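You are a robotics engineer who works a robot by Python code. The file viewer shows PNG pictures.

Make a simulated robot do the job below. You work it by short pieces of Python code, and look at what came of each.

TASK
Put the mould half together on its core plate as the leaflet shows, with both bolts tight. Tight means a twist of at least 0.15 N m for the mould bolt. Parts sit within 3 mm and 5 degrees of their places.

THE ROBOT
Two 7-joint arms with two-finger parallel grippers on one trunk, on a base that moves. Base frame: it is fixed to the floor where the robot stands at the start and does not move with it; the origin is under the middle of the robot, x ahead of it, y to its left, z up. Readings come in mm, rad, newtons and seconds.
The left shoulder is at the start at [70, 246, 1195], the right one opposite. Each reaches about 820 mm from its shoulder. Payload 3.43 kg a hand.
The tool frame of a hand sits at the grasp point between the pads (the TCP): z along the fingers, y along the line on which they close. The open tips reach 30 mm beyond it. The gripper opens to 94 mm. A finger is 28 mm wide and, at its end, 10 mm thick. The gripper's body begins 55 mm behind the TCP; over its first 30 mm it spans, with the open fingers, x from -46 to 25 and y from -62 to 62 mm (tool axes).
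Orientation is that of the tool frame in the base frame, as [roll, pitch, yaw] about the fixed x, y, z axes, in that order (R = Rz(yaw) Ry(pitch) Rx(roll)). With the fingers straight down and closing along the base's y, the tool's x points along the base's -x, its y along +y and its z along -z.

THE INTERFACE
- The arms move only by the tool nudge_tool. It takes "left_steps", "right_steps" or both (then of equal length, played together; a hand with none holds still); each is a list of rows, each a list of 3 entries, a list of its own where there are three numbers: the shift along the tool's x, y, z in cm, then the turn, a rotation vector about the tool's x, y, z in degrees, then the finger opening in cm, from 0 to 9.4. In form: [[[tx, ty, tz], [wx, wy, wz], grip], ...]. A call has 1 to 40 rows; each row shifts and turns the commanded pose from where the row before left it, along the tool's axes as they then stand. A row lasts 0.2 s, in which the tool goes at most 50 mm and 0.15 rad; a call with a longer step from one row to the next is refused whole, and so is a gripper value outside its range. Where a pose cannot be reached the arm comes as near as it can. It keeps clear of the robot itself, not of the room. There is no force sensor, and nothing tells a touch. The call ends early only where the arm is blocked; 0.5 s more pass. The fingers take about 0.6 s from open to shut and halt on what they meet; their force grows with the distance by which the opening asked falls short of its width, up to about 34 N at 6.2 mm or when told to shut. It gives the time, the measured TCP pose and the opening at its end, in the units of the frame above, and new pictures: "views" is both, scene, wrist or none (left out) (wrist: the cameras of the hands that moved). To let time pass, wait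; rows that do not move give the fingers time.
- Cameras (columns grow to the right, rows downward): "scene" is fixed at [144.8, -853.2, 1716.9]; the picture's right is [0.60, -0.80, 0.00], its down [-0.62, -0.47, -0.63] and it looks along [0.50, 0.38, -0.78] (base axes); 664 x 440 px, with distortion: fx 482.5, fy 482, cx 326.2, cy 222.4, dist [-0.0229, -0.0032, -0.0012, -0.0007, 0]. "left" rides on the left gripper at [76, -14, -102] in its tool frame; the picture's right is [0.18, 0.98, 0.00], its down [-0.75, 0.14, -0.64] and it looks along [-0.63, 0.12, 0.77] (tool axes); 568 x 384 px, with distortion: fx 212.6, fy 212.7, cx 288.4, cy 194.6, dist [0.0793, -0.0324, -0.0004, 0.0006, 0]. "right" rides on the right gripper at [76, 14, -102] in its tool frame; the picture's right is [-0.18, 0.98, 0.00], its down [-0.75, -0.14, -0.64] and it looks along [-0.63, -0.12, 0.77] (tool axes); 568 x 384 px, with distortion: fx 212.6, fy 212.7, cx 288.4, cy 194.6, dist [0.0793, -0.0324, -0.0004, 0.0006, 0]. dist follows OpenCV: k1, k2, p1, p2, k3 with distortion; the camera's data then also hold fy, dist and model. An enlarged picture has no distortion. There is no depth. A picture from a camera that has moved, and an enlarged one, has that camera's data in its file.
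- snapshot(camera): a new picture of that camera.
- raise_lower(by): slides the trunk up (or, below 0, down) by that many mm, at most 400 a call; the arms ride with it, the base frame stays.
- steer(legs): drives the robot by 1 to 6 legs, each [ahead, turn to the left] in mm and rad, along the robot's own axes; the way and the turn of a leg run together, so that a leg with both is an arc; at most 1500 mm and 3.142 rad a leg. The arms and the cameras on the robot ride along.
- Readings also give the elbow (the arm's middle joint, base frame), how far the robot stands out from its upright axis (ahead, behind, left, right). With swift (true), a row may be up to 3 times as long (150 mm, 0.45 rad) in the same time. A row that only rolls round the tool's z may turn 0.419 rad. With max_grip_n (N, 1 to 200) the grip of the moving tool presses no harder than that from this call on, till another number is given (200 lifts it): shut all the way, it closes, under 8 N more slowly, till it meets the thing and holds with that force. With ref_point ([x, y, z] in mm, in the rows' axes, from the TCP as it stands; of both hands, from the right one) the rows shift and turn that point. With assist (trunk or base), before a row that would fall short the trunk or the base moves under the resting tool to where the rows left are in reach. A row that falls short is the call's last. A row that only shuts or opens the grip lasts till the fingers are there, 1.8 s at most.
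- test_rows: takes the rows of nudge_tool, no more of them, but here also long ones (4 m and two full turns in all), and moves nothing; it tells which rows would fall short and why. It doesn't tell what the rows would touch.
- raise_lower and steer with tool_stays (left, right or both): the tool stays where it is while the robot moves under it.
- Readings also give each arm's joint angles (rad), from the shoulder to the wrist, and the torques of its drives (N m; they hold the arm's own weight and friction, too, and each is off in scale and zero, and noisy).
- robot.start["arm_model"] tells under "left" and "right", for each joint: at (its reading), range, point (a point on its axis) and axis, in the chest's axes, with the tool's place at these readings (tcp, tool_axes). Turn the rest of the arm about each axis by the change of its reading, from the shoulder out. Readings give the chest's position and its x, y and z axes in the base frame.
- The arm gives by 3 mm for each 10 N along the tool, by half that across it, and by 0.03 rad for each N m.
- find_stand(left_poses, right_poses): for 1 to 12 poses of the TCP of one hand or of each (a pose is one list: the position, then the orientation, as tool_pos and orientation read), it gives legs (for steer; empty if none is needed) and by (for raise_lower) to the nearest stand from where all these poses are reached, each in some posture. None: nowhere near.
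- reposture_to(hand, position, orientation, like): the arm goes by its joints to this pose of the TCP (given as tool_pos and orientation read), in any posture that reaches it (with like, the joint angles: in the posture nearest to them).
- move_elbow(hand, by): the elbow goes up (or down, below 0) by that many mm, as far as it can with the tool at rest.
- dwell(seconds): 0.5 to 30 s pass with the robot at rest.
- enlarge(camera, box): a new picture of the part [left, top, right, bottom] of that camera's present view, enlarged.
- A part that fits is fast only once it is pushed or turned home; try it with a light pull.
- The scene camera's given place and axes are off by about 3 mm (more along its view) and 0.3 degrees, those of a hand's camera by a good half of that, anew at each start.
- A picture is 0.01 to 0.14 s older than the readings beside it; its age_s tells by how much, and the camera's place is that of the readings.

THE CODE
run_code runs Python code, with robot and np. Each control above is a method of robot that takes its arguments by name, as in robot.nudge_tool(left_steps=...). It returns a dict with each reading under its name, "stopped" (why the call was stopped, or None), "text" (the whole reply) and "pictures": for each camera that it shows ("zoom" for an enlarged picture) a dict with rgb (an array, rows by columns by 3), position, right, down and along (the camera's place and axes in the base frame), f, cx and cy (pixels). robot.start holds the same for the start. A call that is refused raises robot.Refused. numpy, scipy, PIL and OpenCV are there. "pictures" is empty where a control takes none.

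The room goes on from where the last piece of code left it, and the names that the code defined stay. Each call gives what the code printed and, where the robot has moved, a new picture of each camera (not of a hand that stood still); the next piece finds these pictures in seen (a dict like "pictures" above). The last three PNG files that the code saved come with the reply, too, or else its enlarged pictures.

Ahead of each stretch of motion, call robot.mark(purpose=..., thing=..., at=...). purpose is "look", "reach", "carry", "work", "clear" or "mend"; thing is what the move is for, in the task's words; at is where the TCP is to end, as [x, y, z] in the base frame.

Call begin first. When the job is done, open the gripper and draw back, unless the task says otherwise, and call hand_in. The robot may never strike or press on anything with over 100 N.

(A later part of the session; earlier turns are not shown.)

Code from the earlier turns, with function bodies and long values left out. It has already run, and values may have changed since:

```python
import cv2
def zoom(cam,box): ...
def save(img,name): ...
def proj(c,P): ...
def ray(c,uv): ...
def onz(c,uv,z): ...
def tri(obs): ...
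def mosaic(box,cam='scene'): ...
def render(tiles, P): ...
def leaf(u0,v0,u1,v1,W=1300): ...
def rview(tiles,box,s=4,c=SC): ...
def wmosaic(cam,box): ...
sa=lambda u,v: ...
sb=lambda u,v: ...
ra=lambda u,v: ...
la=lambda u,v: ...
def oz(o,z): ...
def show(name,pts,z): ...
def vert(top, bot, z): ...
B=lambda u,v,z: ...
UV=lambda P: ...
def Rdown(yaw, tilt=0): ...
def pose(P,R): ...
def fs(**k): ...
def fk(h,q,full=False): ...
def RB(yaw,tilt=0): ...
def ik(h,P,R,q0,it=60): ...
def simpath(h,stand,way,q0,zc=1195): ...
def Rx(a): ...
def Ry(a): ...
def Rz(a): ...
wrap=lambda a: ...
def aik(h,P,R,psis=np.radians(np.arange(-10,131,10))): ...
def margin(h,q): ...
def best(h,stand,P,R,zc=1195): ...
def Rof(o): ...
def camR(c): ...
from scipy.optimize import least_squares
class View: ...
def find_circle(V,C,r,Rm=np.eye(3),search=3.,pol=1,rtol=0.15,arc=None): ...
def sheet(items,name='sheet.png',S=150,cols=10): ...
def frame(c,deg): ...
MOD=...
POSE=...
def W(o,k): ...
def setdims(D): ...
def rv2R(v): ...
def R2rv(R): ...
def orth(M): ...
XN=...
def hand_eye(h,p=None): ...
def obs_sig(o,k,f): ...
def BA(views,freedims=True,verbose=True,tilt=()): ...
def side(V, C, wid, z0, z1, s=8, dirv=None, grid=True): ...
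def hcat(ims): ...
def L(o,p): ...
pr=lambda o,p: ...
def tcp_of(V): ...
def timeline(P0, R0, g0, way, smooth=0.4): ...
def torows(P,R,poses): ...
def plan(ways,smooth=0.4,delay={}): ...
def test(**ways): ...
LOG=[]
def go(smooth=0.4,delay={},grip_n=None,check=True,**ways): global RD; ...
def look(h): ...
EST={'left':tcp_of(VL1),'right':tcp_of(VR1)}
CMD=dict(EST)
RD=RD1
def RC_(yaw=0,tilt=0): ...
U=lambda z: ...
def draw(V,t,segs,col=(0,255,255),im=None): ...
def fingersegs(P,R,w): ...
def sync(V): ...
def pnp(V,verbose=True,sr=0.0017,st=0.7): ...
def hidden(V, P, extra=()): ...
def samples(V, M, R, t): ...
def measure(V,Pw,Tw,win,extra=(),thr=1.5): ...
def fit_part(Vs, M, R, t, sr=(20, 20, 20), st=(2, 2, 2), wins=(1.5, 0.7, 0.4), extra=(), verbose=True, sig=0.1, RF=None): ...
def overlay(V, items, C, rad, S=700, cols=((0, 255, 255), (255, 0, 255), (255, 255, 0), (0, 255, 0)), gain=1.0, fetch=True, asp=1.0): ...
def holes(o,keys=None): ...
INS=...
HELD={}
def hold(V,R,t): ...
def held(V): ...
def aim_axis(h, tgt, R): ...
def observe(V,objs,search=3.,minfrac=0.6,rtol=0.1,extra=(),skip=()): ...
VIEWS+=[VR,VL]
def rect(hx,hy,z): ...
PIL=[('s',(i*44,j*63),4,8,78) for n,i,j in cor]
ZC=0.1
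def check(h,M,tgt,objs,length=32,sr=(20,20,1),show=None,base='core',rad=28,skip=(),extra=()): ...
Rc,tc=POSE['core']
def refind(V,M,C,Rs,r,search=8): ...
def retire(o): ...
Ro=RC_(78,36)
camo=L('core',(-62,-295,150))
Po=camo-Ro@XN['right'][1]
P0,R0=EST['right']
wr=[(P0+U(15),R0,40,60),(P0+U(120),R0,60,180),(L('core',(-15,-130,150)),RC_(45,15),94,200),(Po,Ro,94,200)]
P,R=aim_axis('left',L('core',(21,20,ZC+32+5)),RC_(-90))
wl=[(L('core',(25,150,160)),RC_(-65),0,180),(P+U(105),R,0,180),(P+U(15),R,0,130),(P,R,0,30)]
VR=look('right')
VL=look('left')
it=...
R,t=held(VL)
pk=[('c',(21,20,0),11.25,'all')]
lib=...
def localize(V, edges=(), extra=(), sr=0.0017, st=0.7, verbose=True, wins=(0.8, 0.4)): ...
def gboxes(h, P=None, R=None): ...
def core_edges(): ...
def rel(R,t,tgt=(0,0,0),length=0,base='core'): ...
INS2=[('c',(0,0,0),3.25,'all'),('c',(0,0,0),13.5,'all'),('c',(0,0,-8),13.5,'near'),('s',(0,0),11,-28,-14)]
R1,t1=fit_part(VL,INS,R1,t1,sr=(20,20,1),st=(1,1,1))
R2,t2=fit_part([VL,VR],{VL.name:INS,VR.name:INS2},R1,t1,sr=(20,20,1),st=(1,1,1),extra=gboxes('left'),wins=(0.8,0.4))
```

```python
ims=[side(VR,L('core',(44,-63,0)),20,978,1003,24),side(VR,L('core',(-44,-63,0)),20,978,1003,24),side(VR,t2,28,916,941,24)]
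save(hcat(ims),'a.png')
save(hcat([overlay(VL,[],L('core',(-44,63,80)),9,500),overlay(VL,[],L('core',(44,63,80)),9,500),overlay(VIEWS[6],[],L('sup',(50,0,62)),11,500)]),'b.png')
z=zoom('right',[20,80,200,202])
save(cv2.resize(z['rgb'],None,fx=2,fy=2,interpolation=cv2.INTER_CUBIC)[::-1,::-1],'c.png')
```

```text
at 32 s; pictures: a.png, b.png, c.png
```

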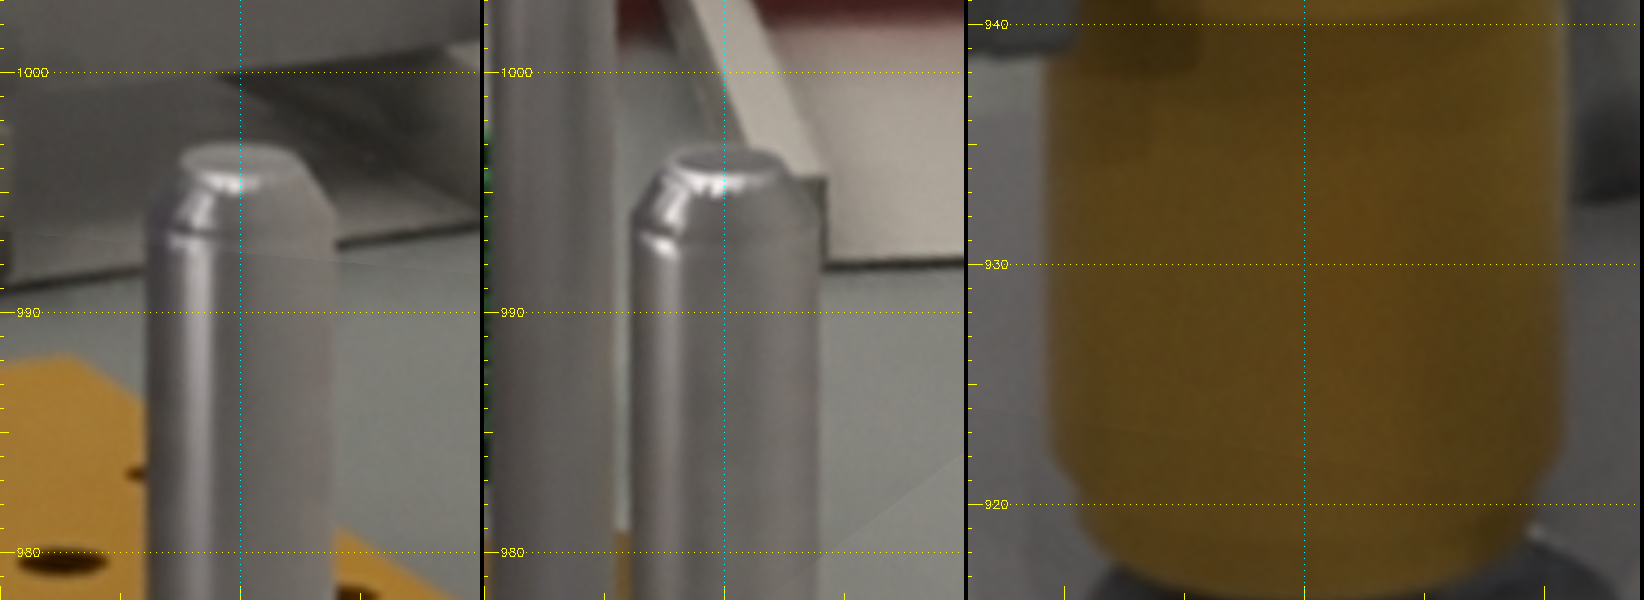

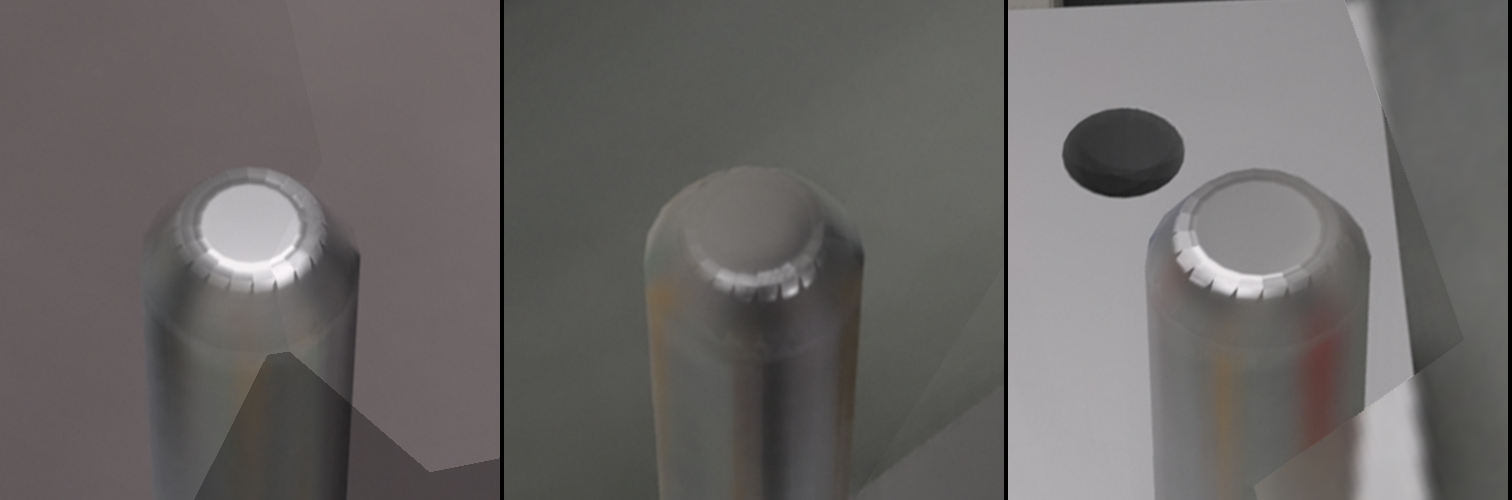

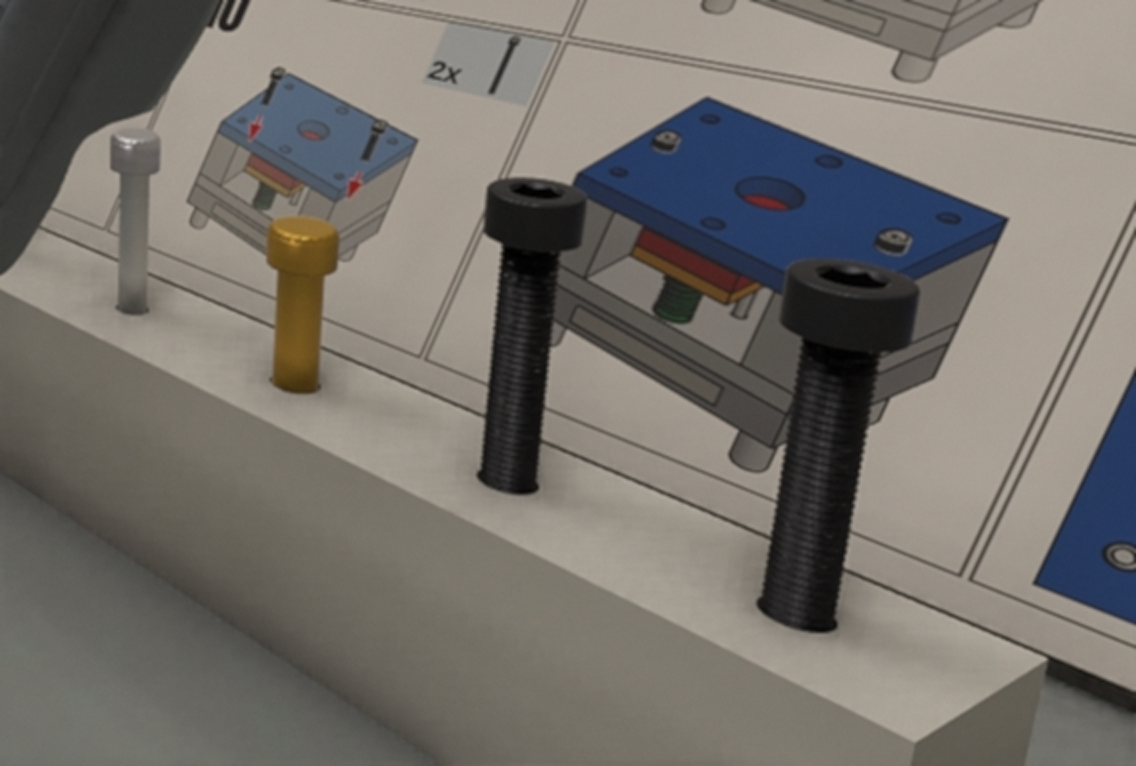

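```python
INS=[('c',(0,0,0),3.25,'all'),('c',(0,0,0),13.5,'all'),('c',(0,0,-8),13.5,'near'),('c',(0,0,-29.4),10.85,'near'),('s',(0,0),10.85,-28,-16)]
INS2=[('c',(0,0,0),3.25,'all'),('c',(0,0,0),13.5,'all'),('c',(0,0,-8),13.5,'near'),('s',(0,0),10.85,-28,-14)]
def clip_model(M,zmin):
    out=[]
    for m in M:
        if m[0]=='c' and m[1][2]<zmin: continue
        if m[0]=='s':
            if m[4]<zmin+4: continue
            m=(m[0],m[1],m[2],max(m[3],zmin),m[4])
        out.append(m)
    return out
OBS={'left':'right','right':'left'}
def relook(Vold,objs,edges,extra=(),skip=()):
    # the resting hand's camera again, with its last place as a tight prior
    V=look(Vold.cam); V.R,V.t=Vold.R.copy(),Vold.t.copy(); V.Rp,V.tp=V.R.copy(),V.t.copy()
    observe(V,objs,1.5,skip=skip,extra=extra); localize(V,edges,extra,sr=0.0005,st=0.3,wins=(0.5,)); return V
def see_insert(h,tgt,objs,skip):
    global VO,VH
    VH=look(h); observe(VH,objs,3,skip=skip); localize(VH,core_edges()); sync(VH)
    VO=relook(VO,['core'],core_edges(),gboxes(h),skip)
    R,t=held(VH); zmin=-(t[2]-POSE['core'][1][2])+1
    R,t=fit_part([VH,VO],{VH.name:clip_model(INS,zmin),VO.name:clip_model(INS2,zmin+1)},R,t,sr=(10,10,1),st=(1,1,0.6),extra=gboxes(h),wins=(0.8,0.4)); hold(VH,R,t)
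    a,b=rel(R,t,tgt,29.5); print('torques',RD[h+'_joint torques'])
    pk=[('c',tgt,11.25,'near')]; Rc,tc=POSE['core']
    save(hcat([overlay(V,[(clip_model(M,zmin),R,t),(pk,Rc,tc)],t-U(min(20,-zmin/2)),28,500,gain=1.3,fetch=False) for V,M in((VH,INS),(VO,INS2))]),'a.png')
    return a,b
VO=VR; hold(VL,R2,t2); sync(VL)
P,R=aim_axis('left',L('core',(21-0.3,20,32.3)),EST['left'][1])
go(left=[(P+U(3),R,0,12),(P,R,0,12)],smooth=0.2)
a,b=see_insert('left',(21,20,0),['core','insC','spr2'],['core.pBL','core.pBR'])
```

```text
held left [ 0.73 -0.19 22.75] axis in tool [    1.7    -1.  -1000. ]
L23 est-aim [0.   0.15 0.19] est-cmd [ 3.06 -1.54  0.01] [ 3.1 -1.  -2.2]
left 4 rows; read-aim [-2.7   0.42 -0.25] [-1. -4. -1.] w 24.6 q [ 2.2  -0.14  0.89  1.62 -0.52 -1.08  0.34] trunk 65.0
L24 loc x [-0.3  2.3 -0.1  1.6 -0.2  0.1] sd [1.03 1.07 1.1  0.16 0.14 0.19] holes 3 max 0.09 ('insC', 'h') edges ['118/120', '66/87']
L24 est-aim [-1.29  0.05 -0.04] est-cmd [ 1.77 -1.47 -0.03] [ 1.9 -6.3 -1.6]
R25 loc x [-0.  -0.1 -0.  -0.1  0.   0.1] sd [0.42 0.34 0.44 0.13 0.14 0.16] holes 5 max 0.09 ('core', 'bL') edges ['175/207', '107/131']
fit x [ 2.71 12.55 -0.   -0.09  0.05  0.12] sd [1.33 1.31 1.   0.02 0.02 0.02]
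   L24 0:26/26(0.02) 1:54/80(0.00) 2:34/40(-0.06) 3:40/40(0.05) 4:11/16(0.06)
   R25 0:13/26(-0.22) 1:28/80(-0.07) 2:23/40(-0.04) 3:12/18(0.14)
held left [ 0.83 -0.17 22.63] axis in tool [ -11.1    0.4 -999.9]
top [-1.4  -0.25 32.38] bottom [-1.28  0.14  2.88] lean mrad [ -4.1 -13.3]
torques [18.54, 4.2, 4.29, -7.68, 0.12, -0.06, -0.19]
at 33 s; pictures: scene, left, a.png
```

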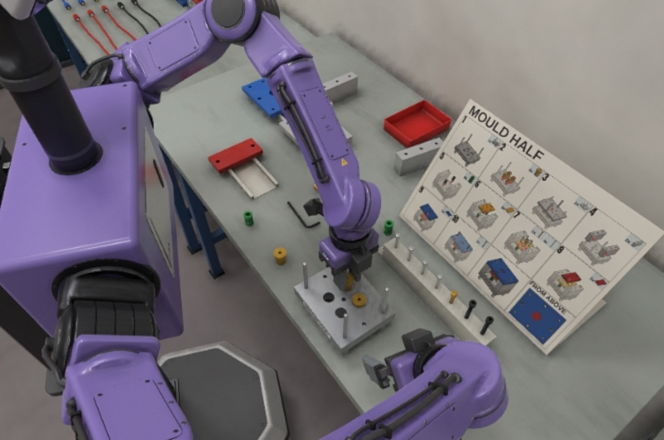

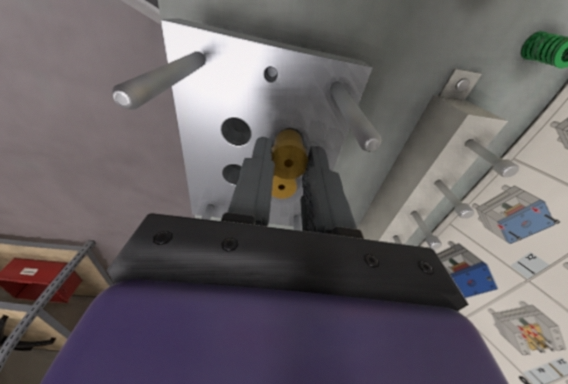

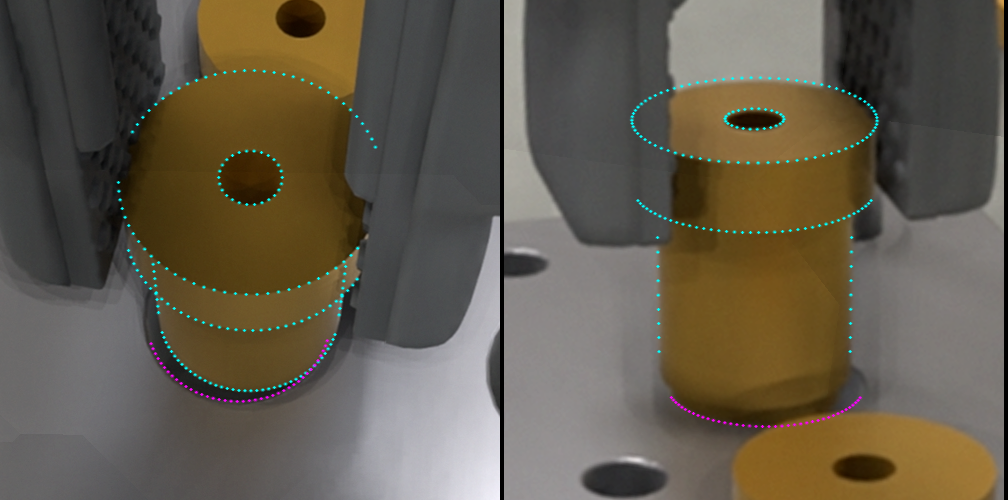

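```python
INS=[('c',(0,0,0),3.25,'all'),('c',(0,0,0),13.5,'all'),('c',(0,0,-8),13.5,'near'),('c',(0,0,-30.1),10.9,'near'),('s',(0,0),10.9,-28,-16)]
HELD['left']=(rv2R(np.array([0,0,0.]))@EST['left'][1].T@R2,HELD['left'][1])
P0,R0=EST['left']
go(left=[(P0+Rc@np.array([1.25,0.2,-0.4]),R0,0,6),(P0+Rc@np.array([1.25,0.2,-1.5]),R0,0,6)],smooth=0.2)
a,b=see_insert('left',(21,20,0),['core','insC','spr2'],['core.pBL','core.pBR'])
```

```text
left 4 rows; read-aim [-0.06  0.27  0.19] [ 1.  3. -1.] w 24.6 q [ 2.19 -0.14  0.88  1.62 -0.52 -1.08  0.33] trunk 65.0
L26 loc x [-0.2  2.2  0.5  1.5 -0.  -0.2] sd [1.06 1.07 1.1  0.16 0.14 0.19] holes 3 max 0.09 ('core', 'bL') edges ['119/120', '59/85']
L26 est-aim [1.55 0.21 0.05] est-cmd [ 3.33 -1.26  0.03] [ 1.7 -5.7 -0.8]
R27 loc x [ 0.  -0.1 -0.1  0.  -0.  -0. ] sd [0.42 0.33 0.43 0.13 0.13 0.16] holes 5 max 0.07 ('core', 'c') edges ['191/207', '110/131']
fit x [-3.08 -3.07 -0.    0.1  -0.04 -0.11] sd [1.56 1.58 1.   0.02 0.02 0.02]
   L26 0:26/26(0.00) 1:56/80(-0.08) 2:33/40(-0.01) 3:8/16(-0.05)
   R27 0:21/26(-0.11) 1:47/80(-0.01) 2:29/40(-0.04) 3:16/18(0.02)
held left [ 0.73 -0.18 22.73] axis in tool [    5.8     2.2 -1000. ]
top [ 1.23  0.53 30.83] bottom [1.29 0.41 1.33] lean mrad [-1.7  3.9]
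torques [18.76, 3.9, 4.43, -7.62, 0.07, -0.05, -0.17]
at 34 s; pictures: scene, a.png
```

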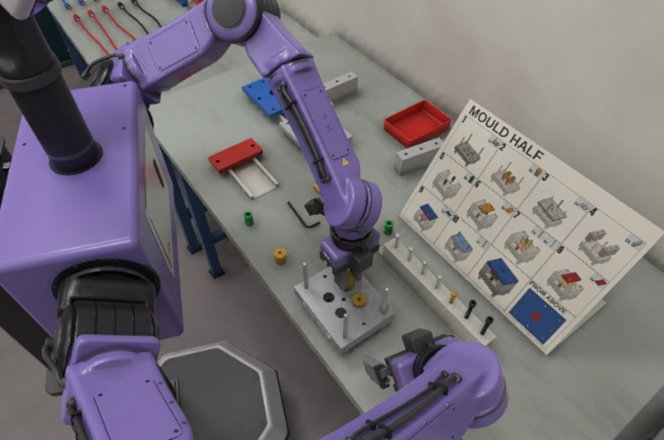

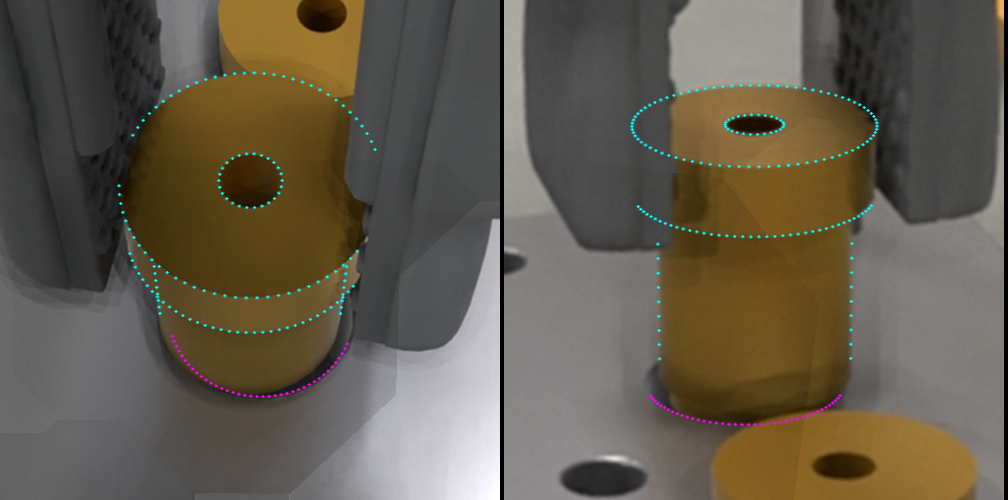

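```python
P0,R0=EST['left']
go(left=[(P0+Rc@np.array([-0.6,-0.35,-0.8]),R0,0,4),(P0+Rc@np.array([-1.2,-0.4,-1.9]),R0,0,3)],smooth=0.2)
a,b=see_insert('left',(21,20,0),['core','insC','spr2'],['core.pBL','core.pBR'])
for r_ in LOG[-4:]: print(r_['clock'],r_['left_joint angles'],r_['left_elbow'])
```

```text
left 5 rows; read-aim [-1.74  0.46  0.64] [-3.  0. -1.] w 24.6 q [ 2.19 -0.14  0.88  1.61 -0.53 -1.07  0.33] trunk 65.0
L28 loc x [ 0.5  1.9 -0.   0.8 -0.5  0.1] sd [1.01 1.09 1.08 0.16 0.14 0.19] holes 3 max 0.11 ('insC', 'h') edges ['118/118', '55/85']
L28 est-aim [-0.64 -0.82  1.14] est-cmd [ 2.7  -2.07  1.17] [-0.8 -6.4 -0.6]
R29 loc x [-0.1  0.1 -0.1 -0.1  0.2  0.2] sd [0.42 0.34 0.44 0.13 0.14 0.16] holes 5 max 0.10 ('core', 'bL') edges ['191/208', '105/129']
fit x [ 0.21  0.47  0.   -0.04  0.02  0.09] sd [1.57 1.49 1.   0.02 0.02 0.02]
   L28 0:26/26(-0.01) 1:57/80(-0.08) 2:32/40(-0.00) 3:7/16(-0.05)
   R29 0:21/26(-0.13) 1:47/80(-0.00) 2:29/40(-0.04) 3:17/18(0.03)
held left [ 0.77 -0.18 22.64] axis in tool [    5.3     2.1 -1000. ]
top [-0.28 -0.86 30.16] bottom [-0.18 -1.02  0.66] lean mrad [-3.2  5.6]
torques [17.0, 3.83, 3.37, -5.99, 0.04, -0.17, -0.29]
31.9 [2.206, -0.136, 0.894, 1.623, -0.511, -1.091, 0.34] [644.0, -315.1, 1348.2]
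33.1 [2.196, -0.143, 0.885, 1.62, -0.52, -1.079, 0.337] [645.2, -320.0, 1346.9]
34.2 [2.19, -0.14, 0.88, 1.618, -0.524, -1.077, 0.33] [649.2, -320.3, 1345.9]
35.3 [2.19, -0.145, 0.88, 1.614, -0.525, -1.072, 0.332] [645.1, -323.8, 1346.6]
at 35 s; pictures: scene, a.png
```

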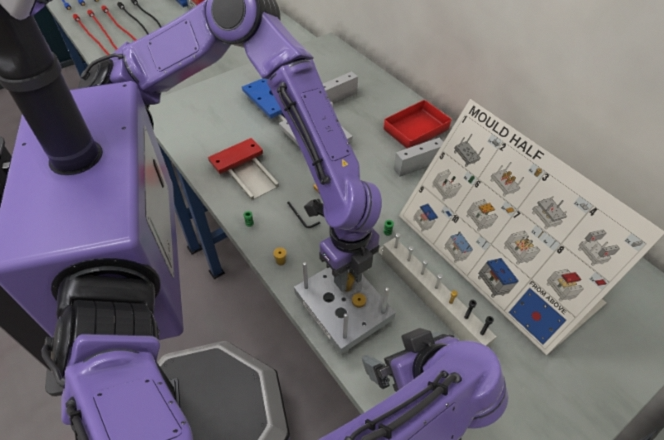

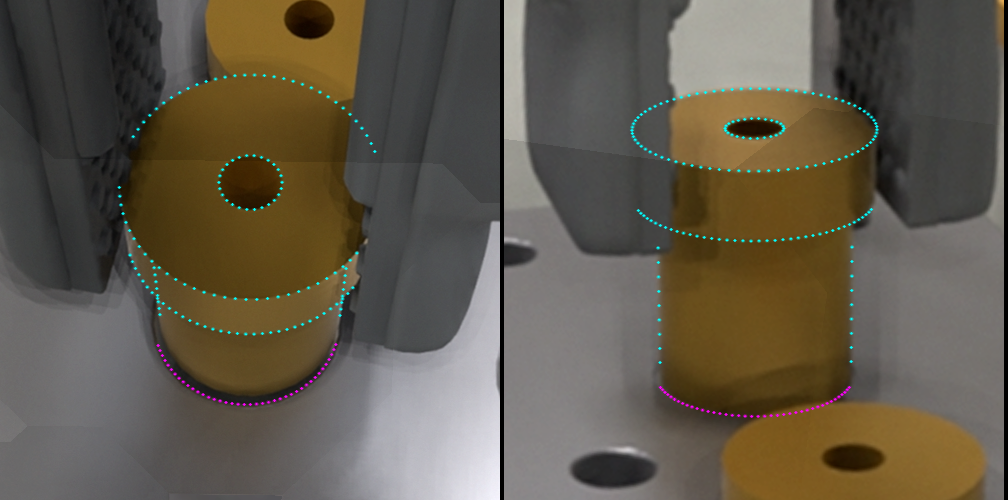

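```python
P0,R0=EST['left']
go(left=[(P0+Rc@np.array([0.2,1.6,-0.2]),R0,0,2.5)],smooth=0.2)
a,b=see_insert('left',(21,20,0),['core','insC','spr2'],['core.pBL','core.pBR'])
```

```text
left 5 rows; read-aim [-1.2  -0.67 -0.11] [-2.  2. -1.] w 24.6 q [ 2.19 -0.14  0.88  1.62 -0.53 -1.07  0.33] trunk 65.0
L30 loc x [-0.2  1.6  0.5  0.6 -0.1  0.2] sd [1.02 1.07 1.1  0.16 0.13 0.19] holes 3 max 0.11 ('insC', 'h') edges ['119/120', '59/86']
L30 est-aim [-0.66 -0.77  0.12] est-cmd [ 2.04 -2.84  1.29] [-3.  -5.8 -1.2]
R31 loc x [ 0.2 -0.  -0.1 -0.1 -0.1 -0.1] sd [0.42 0.34 0.44 0.13 0.13 0.16] holes 5 max 0.09 ('core', 'c') edges ['182/207', '107/128']
fit x [-1.06 -5.97  0.   -0.    0.   -0.01] sd [1.57 1.52 1.   0.02 0.02 0.02]
   L30 0:26/26(-0.01) 1:56/80(-0.08) 2:33/40(-0.01) 3:7/16(-0.02)
   R31 0:20/26(-0.14) 1:48/80(-0.01) 2:28/40(-0.04) 3:16/18(0.07)
held left [ 0.77 -0.18 22.66] axis in tool [  11.3    1.3 -999.9]
top [-0.47 -0.24 30.07] bottom [-0.34 -0.65  0.57] lean mrad [-4.2 13.9]
torques [16.61, 3.41, 3.3, -6.19, 0.14, -0.38, -0.17]
at 36 s; pictures: scene, a.png
```

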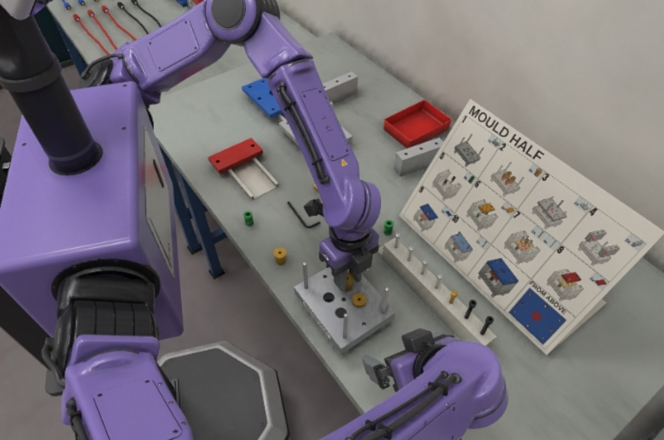

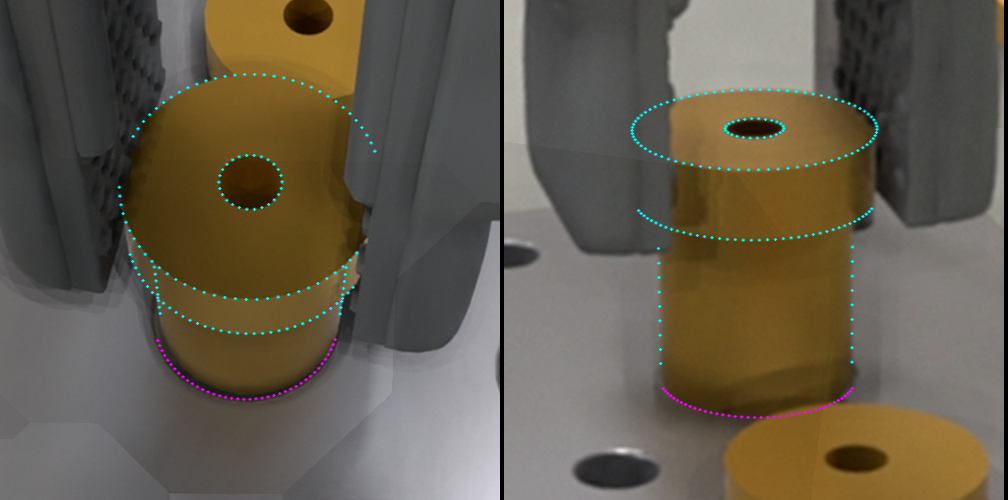

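```python
P0,R0=EST['left']
go(left=[(P0+Rc@np.array([0.5,0.8,0]),R0,0,2.5)],smooth=0.2)
a,b=see_insert('left',(21,20,0),['core','insC','spr2'],['core.pBL','core.pBR'])
```

```text
left 3 rows; read-aim [-0.16  0.29 -2.53] [2. 6. 0.] w 24.6 q [ 2.19 -0.14  0.88  1.62 -0.53 -1.06  0.33] trunk 65.0
L32 loc x [-0.5  1.5  0.8  0.5  0.2  0.4] sd [1.05 1.06 1.1  0.16 0.14 0.19] holes 3 max 0.11 ('core', 'bL') edges ['119/120', '63/84']
L32 est-aim [ 0.29 -0.05 -1.46] est-cmd [ 2.33 -2.89 -0.17] [-1.6 -1.5 -0.3]
R33 loc x [ 0.   0.  -0.  -0.3 -0.1  0. ] sd [0.43 0.33 0.44 0.13 0.13 0.16] holes 5 max 0.12 ('core', 'bL') edges ['192/207', '111/131']
fit x [ 0.77 -3.16  0.   -0.    0.01 -0.07] sd [1.59 1.59 1.   0.02 0.02 0.02]
   L32 0:26/26(-0.00) 1:54/80(-0.07) 2:35/40(-0.01) 3:6/14(-0.09)
   R33 0:24/26(-0.11) 1:47/80(-0.01) 2:28/40(-0.02) 3:15/16(-0.02)
held left [ 0.78 -0.17 22.73] axis in tool [  14.1   -0.5 -999.9]
top [ 0.23  0.61 28.53] bottom [ 0.27  0.12 -0.97] lean mrad [-1.4 16.7]
torques [18.04, 4.5, 2.28, -6.86, -0.18, -0.71, -0.26]
at 37 s; pictures: scene, a.png
```

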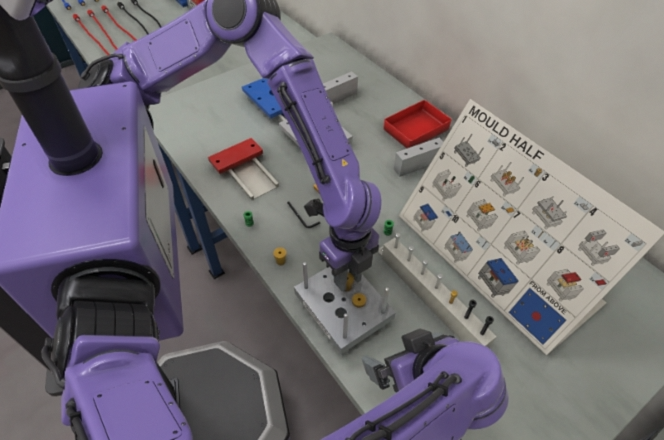

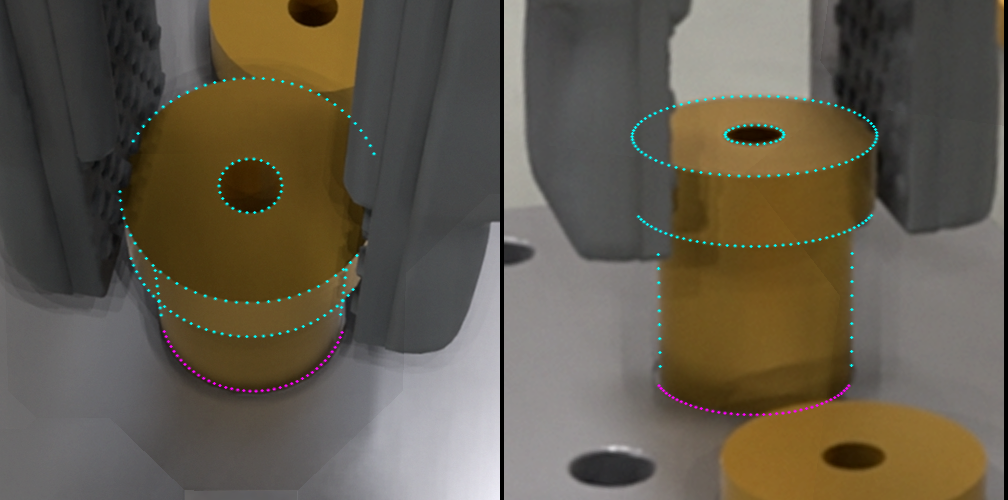

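```python
P0,R0=EST['left']
go(left=[(P0+Rc@np.array([-0.2,-1.6,-1]),R0,0,6),(P0+Rc@np.array([-0.2,-1.6,-20.2]),R0,0,25)],smooth=0.2)
a,b=see_insert('left',(21,20,0),['core','insC','spr2'],['core.pBL','core.pBR'])
```

```text
left 7 rows; read-aim [-0.85  0.79 -0.97] [ 4. -1. -3.] w 24.6 q [ 2.14 -0.15  0.86  1.61 -0.58 -1.04  0.34] trunk 65.0
L34 loc x [-0.8  1.8 -0.5  1.1  0.1  0.5] sd [1.01 1.08 1.11 0.14 0.11 0.18] holes 3 max 0.12 ('core', 'pFL') edges ['120/120', '59/80']
L34 est-aim [0.6  0.98 0.02] est-cmd [ 2.96 -1.93 -0.15] [ 2.  -3.4 -1.8]
R35 loc x [-0.1 -0.1 -0.   0.3  0.   0.1] sd [0.43 0.34 0.44 0.13 0.14 0.16] holes 4 max 0.10 ('core', 'c') edges ['190/203', '112/130']
fit x [ 0.59  2.69 -0.    0.01 -0.03 -0.01] sd [2.67 2.12 1.   0.02 0.02 0.02]
   L34 0:26/26(0.00) 1:56/80(-0.06)
   R35 0:23/26(-0.12) 1:49/80(-0.02)
held left [ 0.76 -0.2  22.75] axis in tool [  11.3   -0.2 -999.9]
top [0.28 0.21 8.33] bottom [  0.33  -0.08 -21.16] lean mrad [-1.7  9.9]
torques [18.59, 3.53, 4.29, -7.67, 0.07, -0.08, -0.17]
at 39 s; pictures: scene, left, a.png
```

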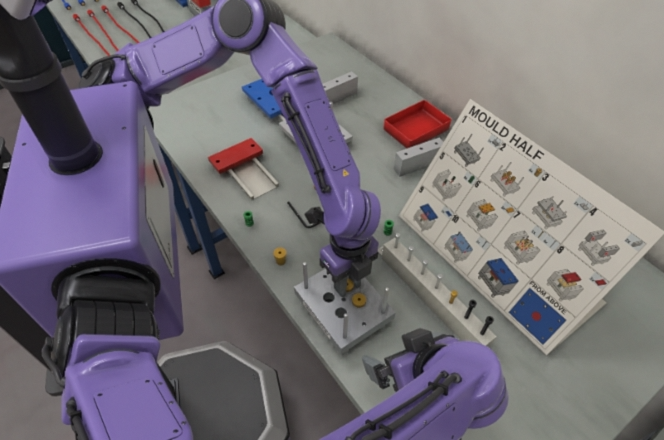

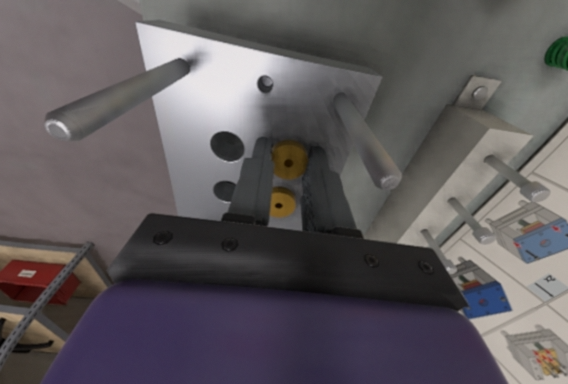

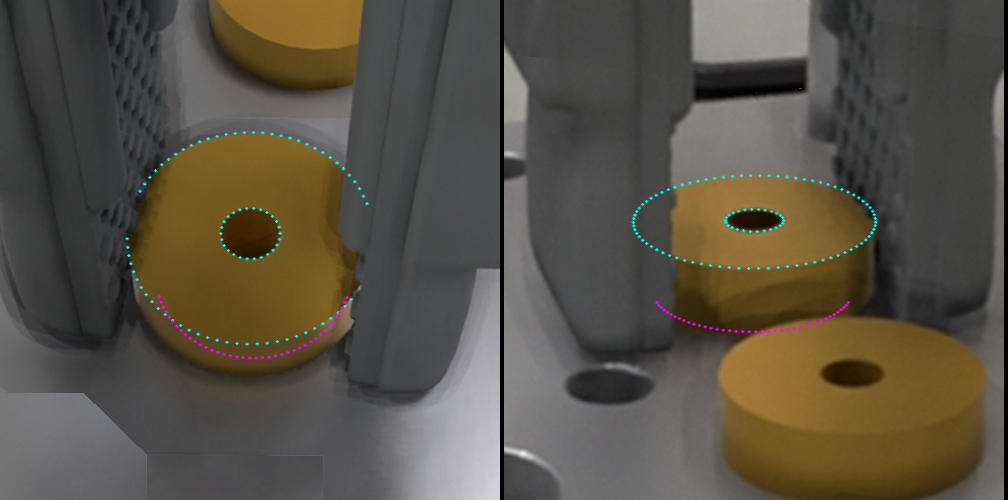

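```python
POSE['insD']=(Rc,L('core',(21.2,20.1,8.1)))
P0,R0=EST['left']
robot.mark(purpose='clear',thing='insert',at=list(map(float,P0+U(100))))
go(left=[(P0,R0,33,20,0.3)],smooth=0.2)
Pg=POSE['insB'][1]+U(22.8)
robot.mark(purpose='reach',thing='insert',at=list(map(float,Pg)))
go(left=[(P0+U(15),R0,33,70),(P0+U(105),R0,40,200),(Pg+U(110),RC_(-90),42,220),(Pg+U(20),None,42,180),(Pg,None,42,60)])
V=look('left');it=observe(V,['insB','spr2','core','insD','insC'],3,skip=['core.pBL','core.pBR']);localize(V,core_edges());sync(V)
P,R=EST['left'];print('part in tool',R.T@(POSE['insB'][1]-P))
save(overlay(V,[],POSE['insB'][1],35,500),'a.png')
```

```text
left 3 rows; read-aim [-1.96  0.11 -1.28] [-0.  1. -2.] w 32.5 q [ 2.14 -0.16  0.86  1.61 -0.58 -1.04  0.34] trunk 65.0
left 14 rows; read-aim [-1.54  0.59 -0.59] [-0.  3.  4.] w 41.9 q [ 2.1   0.23  0.68  1.75 -0.77 -0.97  0.11] trunk 65.0
L36 loc x [ 0.1  0.2  0.1  0.1 -0.  -0.2] sd [1.62 1.49 1.57 0.61 0.43 0.48] holes 0 max 0.00  edges ['4/5', '10/10']
L36 est-aim [-1.59  0.72 -1.3 ] est-cmd [ 1.63 -1.41 -0.8 ] [3.2 0.3 2.2]
part in tool [-0.19  1.82 21.49]
at 44 s; pictures: scene, left, a.png
```

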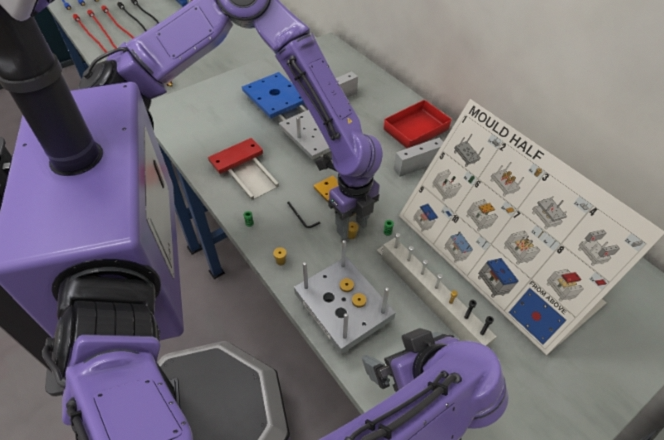

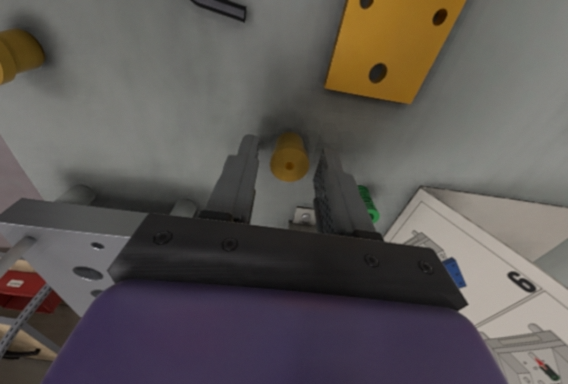

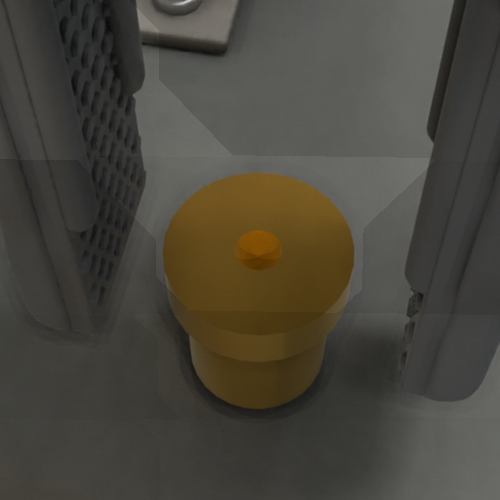

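```python
observe(V,['yel'],3);localize(V);sync(V)
R,t=fit_part(V,INS,np.eye(3),POSE['insB'][1],sr=(1,1,1),st=(2,2,0.3))
P,Rt=EST['left'];print('part in tool',Rt.T@(t-P))
Pg=t-Rt@np.array([0.4,0,22.6])
go(left=[(Pg,Rt,31,20),(Pg,None,0,20,0.6)],smooth=0.2,grip_n=30)
V=look('left');observe(V,['yel'],3);localize(V);sync(V)
R,t=fit_part(V,INS,np.eye(3),t,sr=(5,5,1),st=(2,2,0.3));hold(V,R,t)
save(overlay(V,[(INS,R,t)],t-U(10),30,500),'a.png')
```

```text
L36 loc x [0.2 1.  0.3 1.1 0.2 0.1] sd [1.58 1.56 1.44 0.26 0.27 0.31] holes 2 max 0.02 ('yel', 'gB') edges []
L36 est-aim [1.15 0.23 0.28] est-cmd [ 2.78 -1.19 -0.52] [ 3.2 -0.4  2.5]
fit x [ 1.18 -0.32  0.    0.   -0.15 -0.42] sd [0.79 0.83 1.   0.02 0.06 0.1 ]
   L36 0:26/26(0.03) 1:78/80(-0.03) 2:38/40(-0.02) 3:40/40(0.04) 4:8/16(0.01)
part in tool [-0.91  0.83 22.19]
left 5 rows; read-aim [-0.68  0.45 -1.17] [ 1.  1. -1.] w 25.6 q [ 2.1   0.23  0.68  1.75 -0.77 -0.97  0.1 ] trunk 65.0
L37 loc x [-0.1  0.7  0.4  0.8 -0.1  0.2] sd [1.58 1.56 1.44 0.26 0.26 0.3 ] holes 2 max 0.01 ('yel', 'gB') edges []
L37 est-aim [ 0.53 -0.24 -0.93] est-cmd [ 3.32 -1.42 -1.45] [5.5 0.8 2.9]
fit x [ 4.57 -0.29 -0.    0.48  0.24 -0.09] sd [1.19 1.37 1.   0.02 0.06 0.11]
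   L37 0:26/26(0.04) 1:63/80(-0.01) 2:36/40(-0.01) 3:40/40(0.00) 4:10/16(-0.08)
held left [ 0.8  -0.16 21.76] axis in tool [   -2.5    -3.8 -1000. ]
at 46 s; pictures: scene, left, a.png
```

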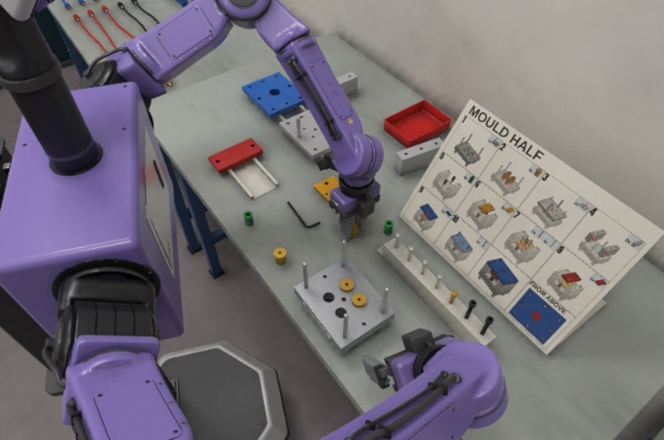

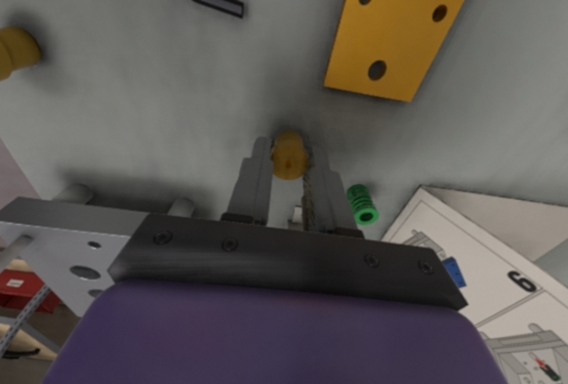

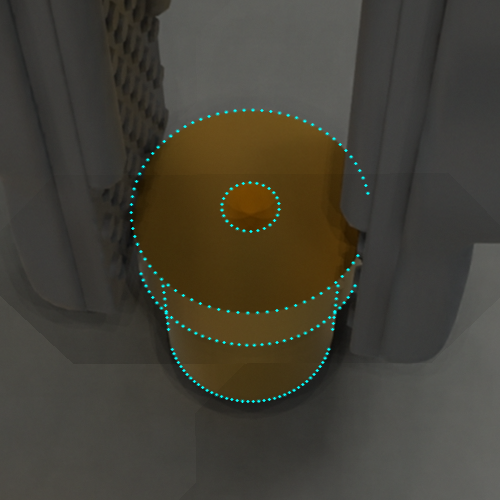

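```python
retire('insB')
def rebase(h,off,roff=None):
    EST[h]=(CMD[h][0]+np.array(off,float),EST[h][1] if roff is None else rv2R(np.array(roff)*1e-3)@CMD[h][1])
rebase('left',(2.8,-1.6,0),(2,-3,-1.5))
P0,R0=EST['left']
P,R=aim_axis('left',L('core',(-21,20,34)),RC_(-90))
robot.mark(purpose='carry',thing='insert',at=list(map(float,P)))
go(left=[(P0+U(70),R0,0,150),(P0+U(150)+0.3*(P-P0)*[1,1,0],R,0,200),(P+U(95),R,0,200),(P+U(12),R,0,130),(P,R,0,30)])
SK=['core.pBL','core.pBR','core.pFL']
a,b=see_insert('left',(-21,20,0),['core','insC','insD','spr2'],SK)
```

```text
left 16 rows; read-aim [ 1.02 -0.8  -0.87] [-0.  4.  6.] w 25.6 q [ 2.25 -0.18  0.92  1.7  -0.52 -1.02  0.41] trunk 65.0
L38 loc x [-0.4 -0.7  0.3  0.7  0.6 -0.1] sd [1.07 0.93 1.11 0.14 0.14 0.21] holes 3 max 0.14 ('core', 'bL') edges ['115/119', '60/86']
L38 est-aim [ 0.8  -0.33 -0.25] est-cmd [ 3.32 -1.77 -0.94] [-0.1  1.5  3.8]
R39 loc x [ 0.1 -0.2  0.  -0.  -0.  -0. ] sd [0.43 0.34 0.45 0.12 0.16 0.16] holes 3 max 0.07 ('core', 'pFR') edges ['158/183', '88/136']
fit x [-2.28 -0.58  0.    0.01  0.2   0.34] sd [1.11 1.17 1.   0.02 0.02 0.02]
   L38 0:26/26(0.00) 1:62/80(-0.04) 2:36/40(-0.03) 3:39/40(0.02) 4:11/16(-0.03)
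   R39 0:23/26(-0.12) 1:53/80(-0.10) 2:33/40(-0.01) 3:15/18(0.03)
held left [ 0.99 -0.21 21.42] axis in tool [   -0.5    -5.1 -1000. ]
top [ 0.73  0.05 34.09] bottom [ 0.66 -0.11  4.59] lean mrad [2.3 5.4]
torques [16.91, 3.98, 4.29, -7.83, 0.02, -0.02, -0.19]
at 49 s; pictures: scene, left, a.png
```

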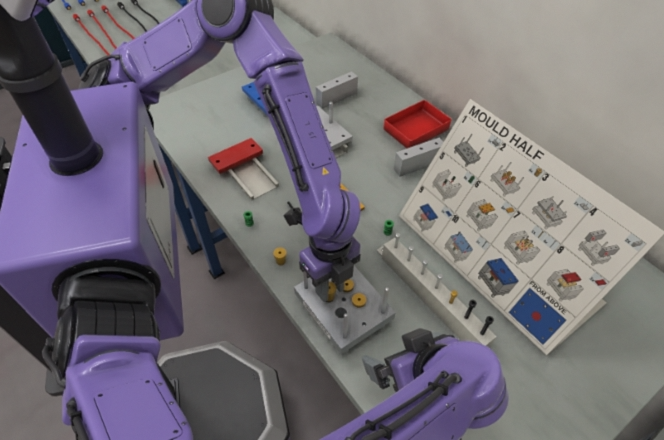

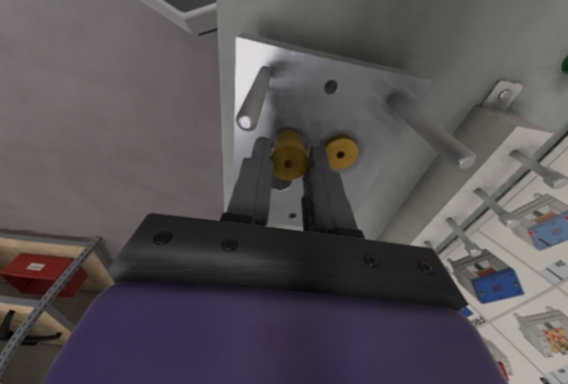

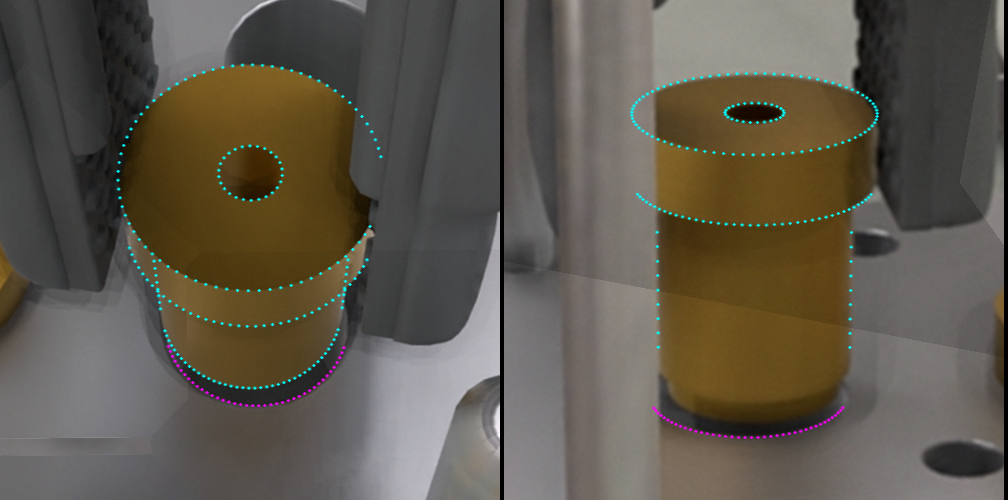

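```python
def nud(h,d,v=6,g=None,pre=None):
    P0,R0=EST[h]; Rc=POSE['core'][0]; w=[] if pre is None else [(P0+Rc@np.array(pre,float),R0,g,v)]
    return go(**{h:w+[(P0+Rc@np.array(d,float),R0,g,v)]},smooth=0.2)
def find_bore(tgt,objs,SK,a,b):
    nud('left',[-0.8*b[0],-0.8*b[1],28.7-a[2]],8,0,pre=[-0.8*b[0],-0.8*b[1],-1.5])
    a,b=see_insert('left',tgt,objs,SK)
    for i in range(3):
        if a[2]<29.5 or a[2]>31: break
        e=b[:2];n=np.linalg.norm(e); d=-e*(1+(1.1 if i==0 else 0.4)/n)
        nud('left',[d[0],d[1],0],2.5,0); a,b=see_insert('left',tgt,objs,SK)
    return a,b
a,b=find_bore((-21,20,0),['core','insC','insD','spr2'],SK,a,b)
```

```text
left 5 rows; read-aim [-1.8   0.39  1.47] [ 2. -0.  0.] w 25.6 q [ 2.24 -0.18  0.91  1.7  -0.53 -1.    0.41] trunk 65.0
L40 loc x [-0.  -0.4  0.7  1.1  0.3 -0.5] sd [1.11 1.14 1.26 0.16 0.15 0.21] holes 2 max 0.13 ('core', 'bL') edges ['113/118', '75/85']
L40 est-aim [-0.37  0.12 -0.15] est-cmd [ 2.94 -1.65 -1.09] [0.3 0.9 2.9]
R41 loc x [ 0.1 -0.1  0.  -0.   0.  -0. ] sd [0.43 0.35 0.45 0.12 0.16 0.17] holes 3 max 0.06 ('core', 'pFR') edges ['156/182', '85/139']
fit x [-5.62  5.1   0.    0.   -0.02  0.02] sd [1.62 1.68 1.   0.02 0.02 0.02]
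   L40 0:26/26(-0.02) 1:62/80(-0.08) 2:36/40(-0.02) 3:9/14(0.01)
   R41 0:24/26(-0.10) 1:54/80(-0.01) 2:32/40(-0.04) 3:8/16(0.05)
held left [ 0.97 -0.2  21.41] axis in tool [    6.4    -2.  -1000. ]
top [-0.17  0.13 28.57] bottom [-0.32 -0.22 -0.93] lean mrad [ 5.  11.7]
torques [16.08, 4.79, 4.14, -7.94, 0.04, 0.05, -0.21]
at 50 s; pictures: scene, left, a.png
```

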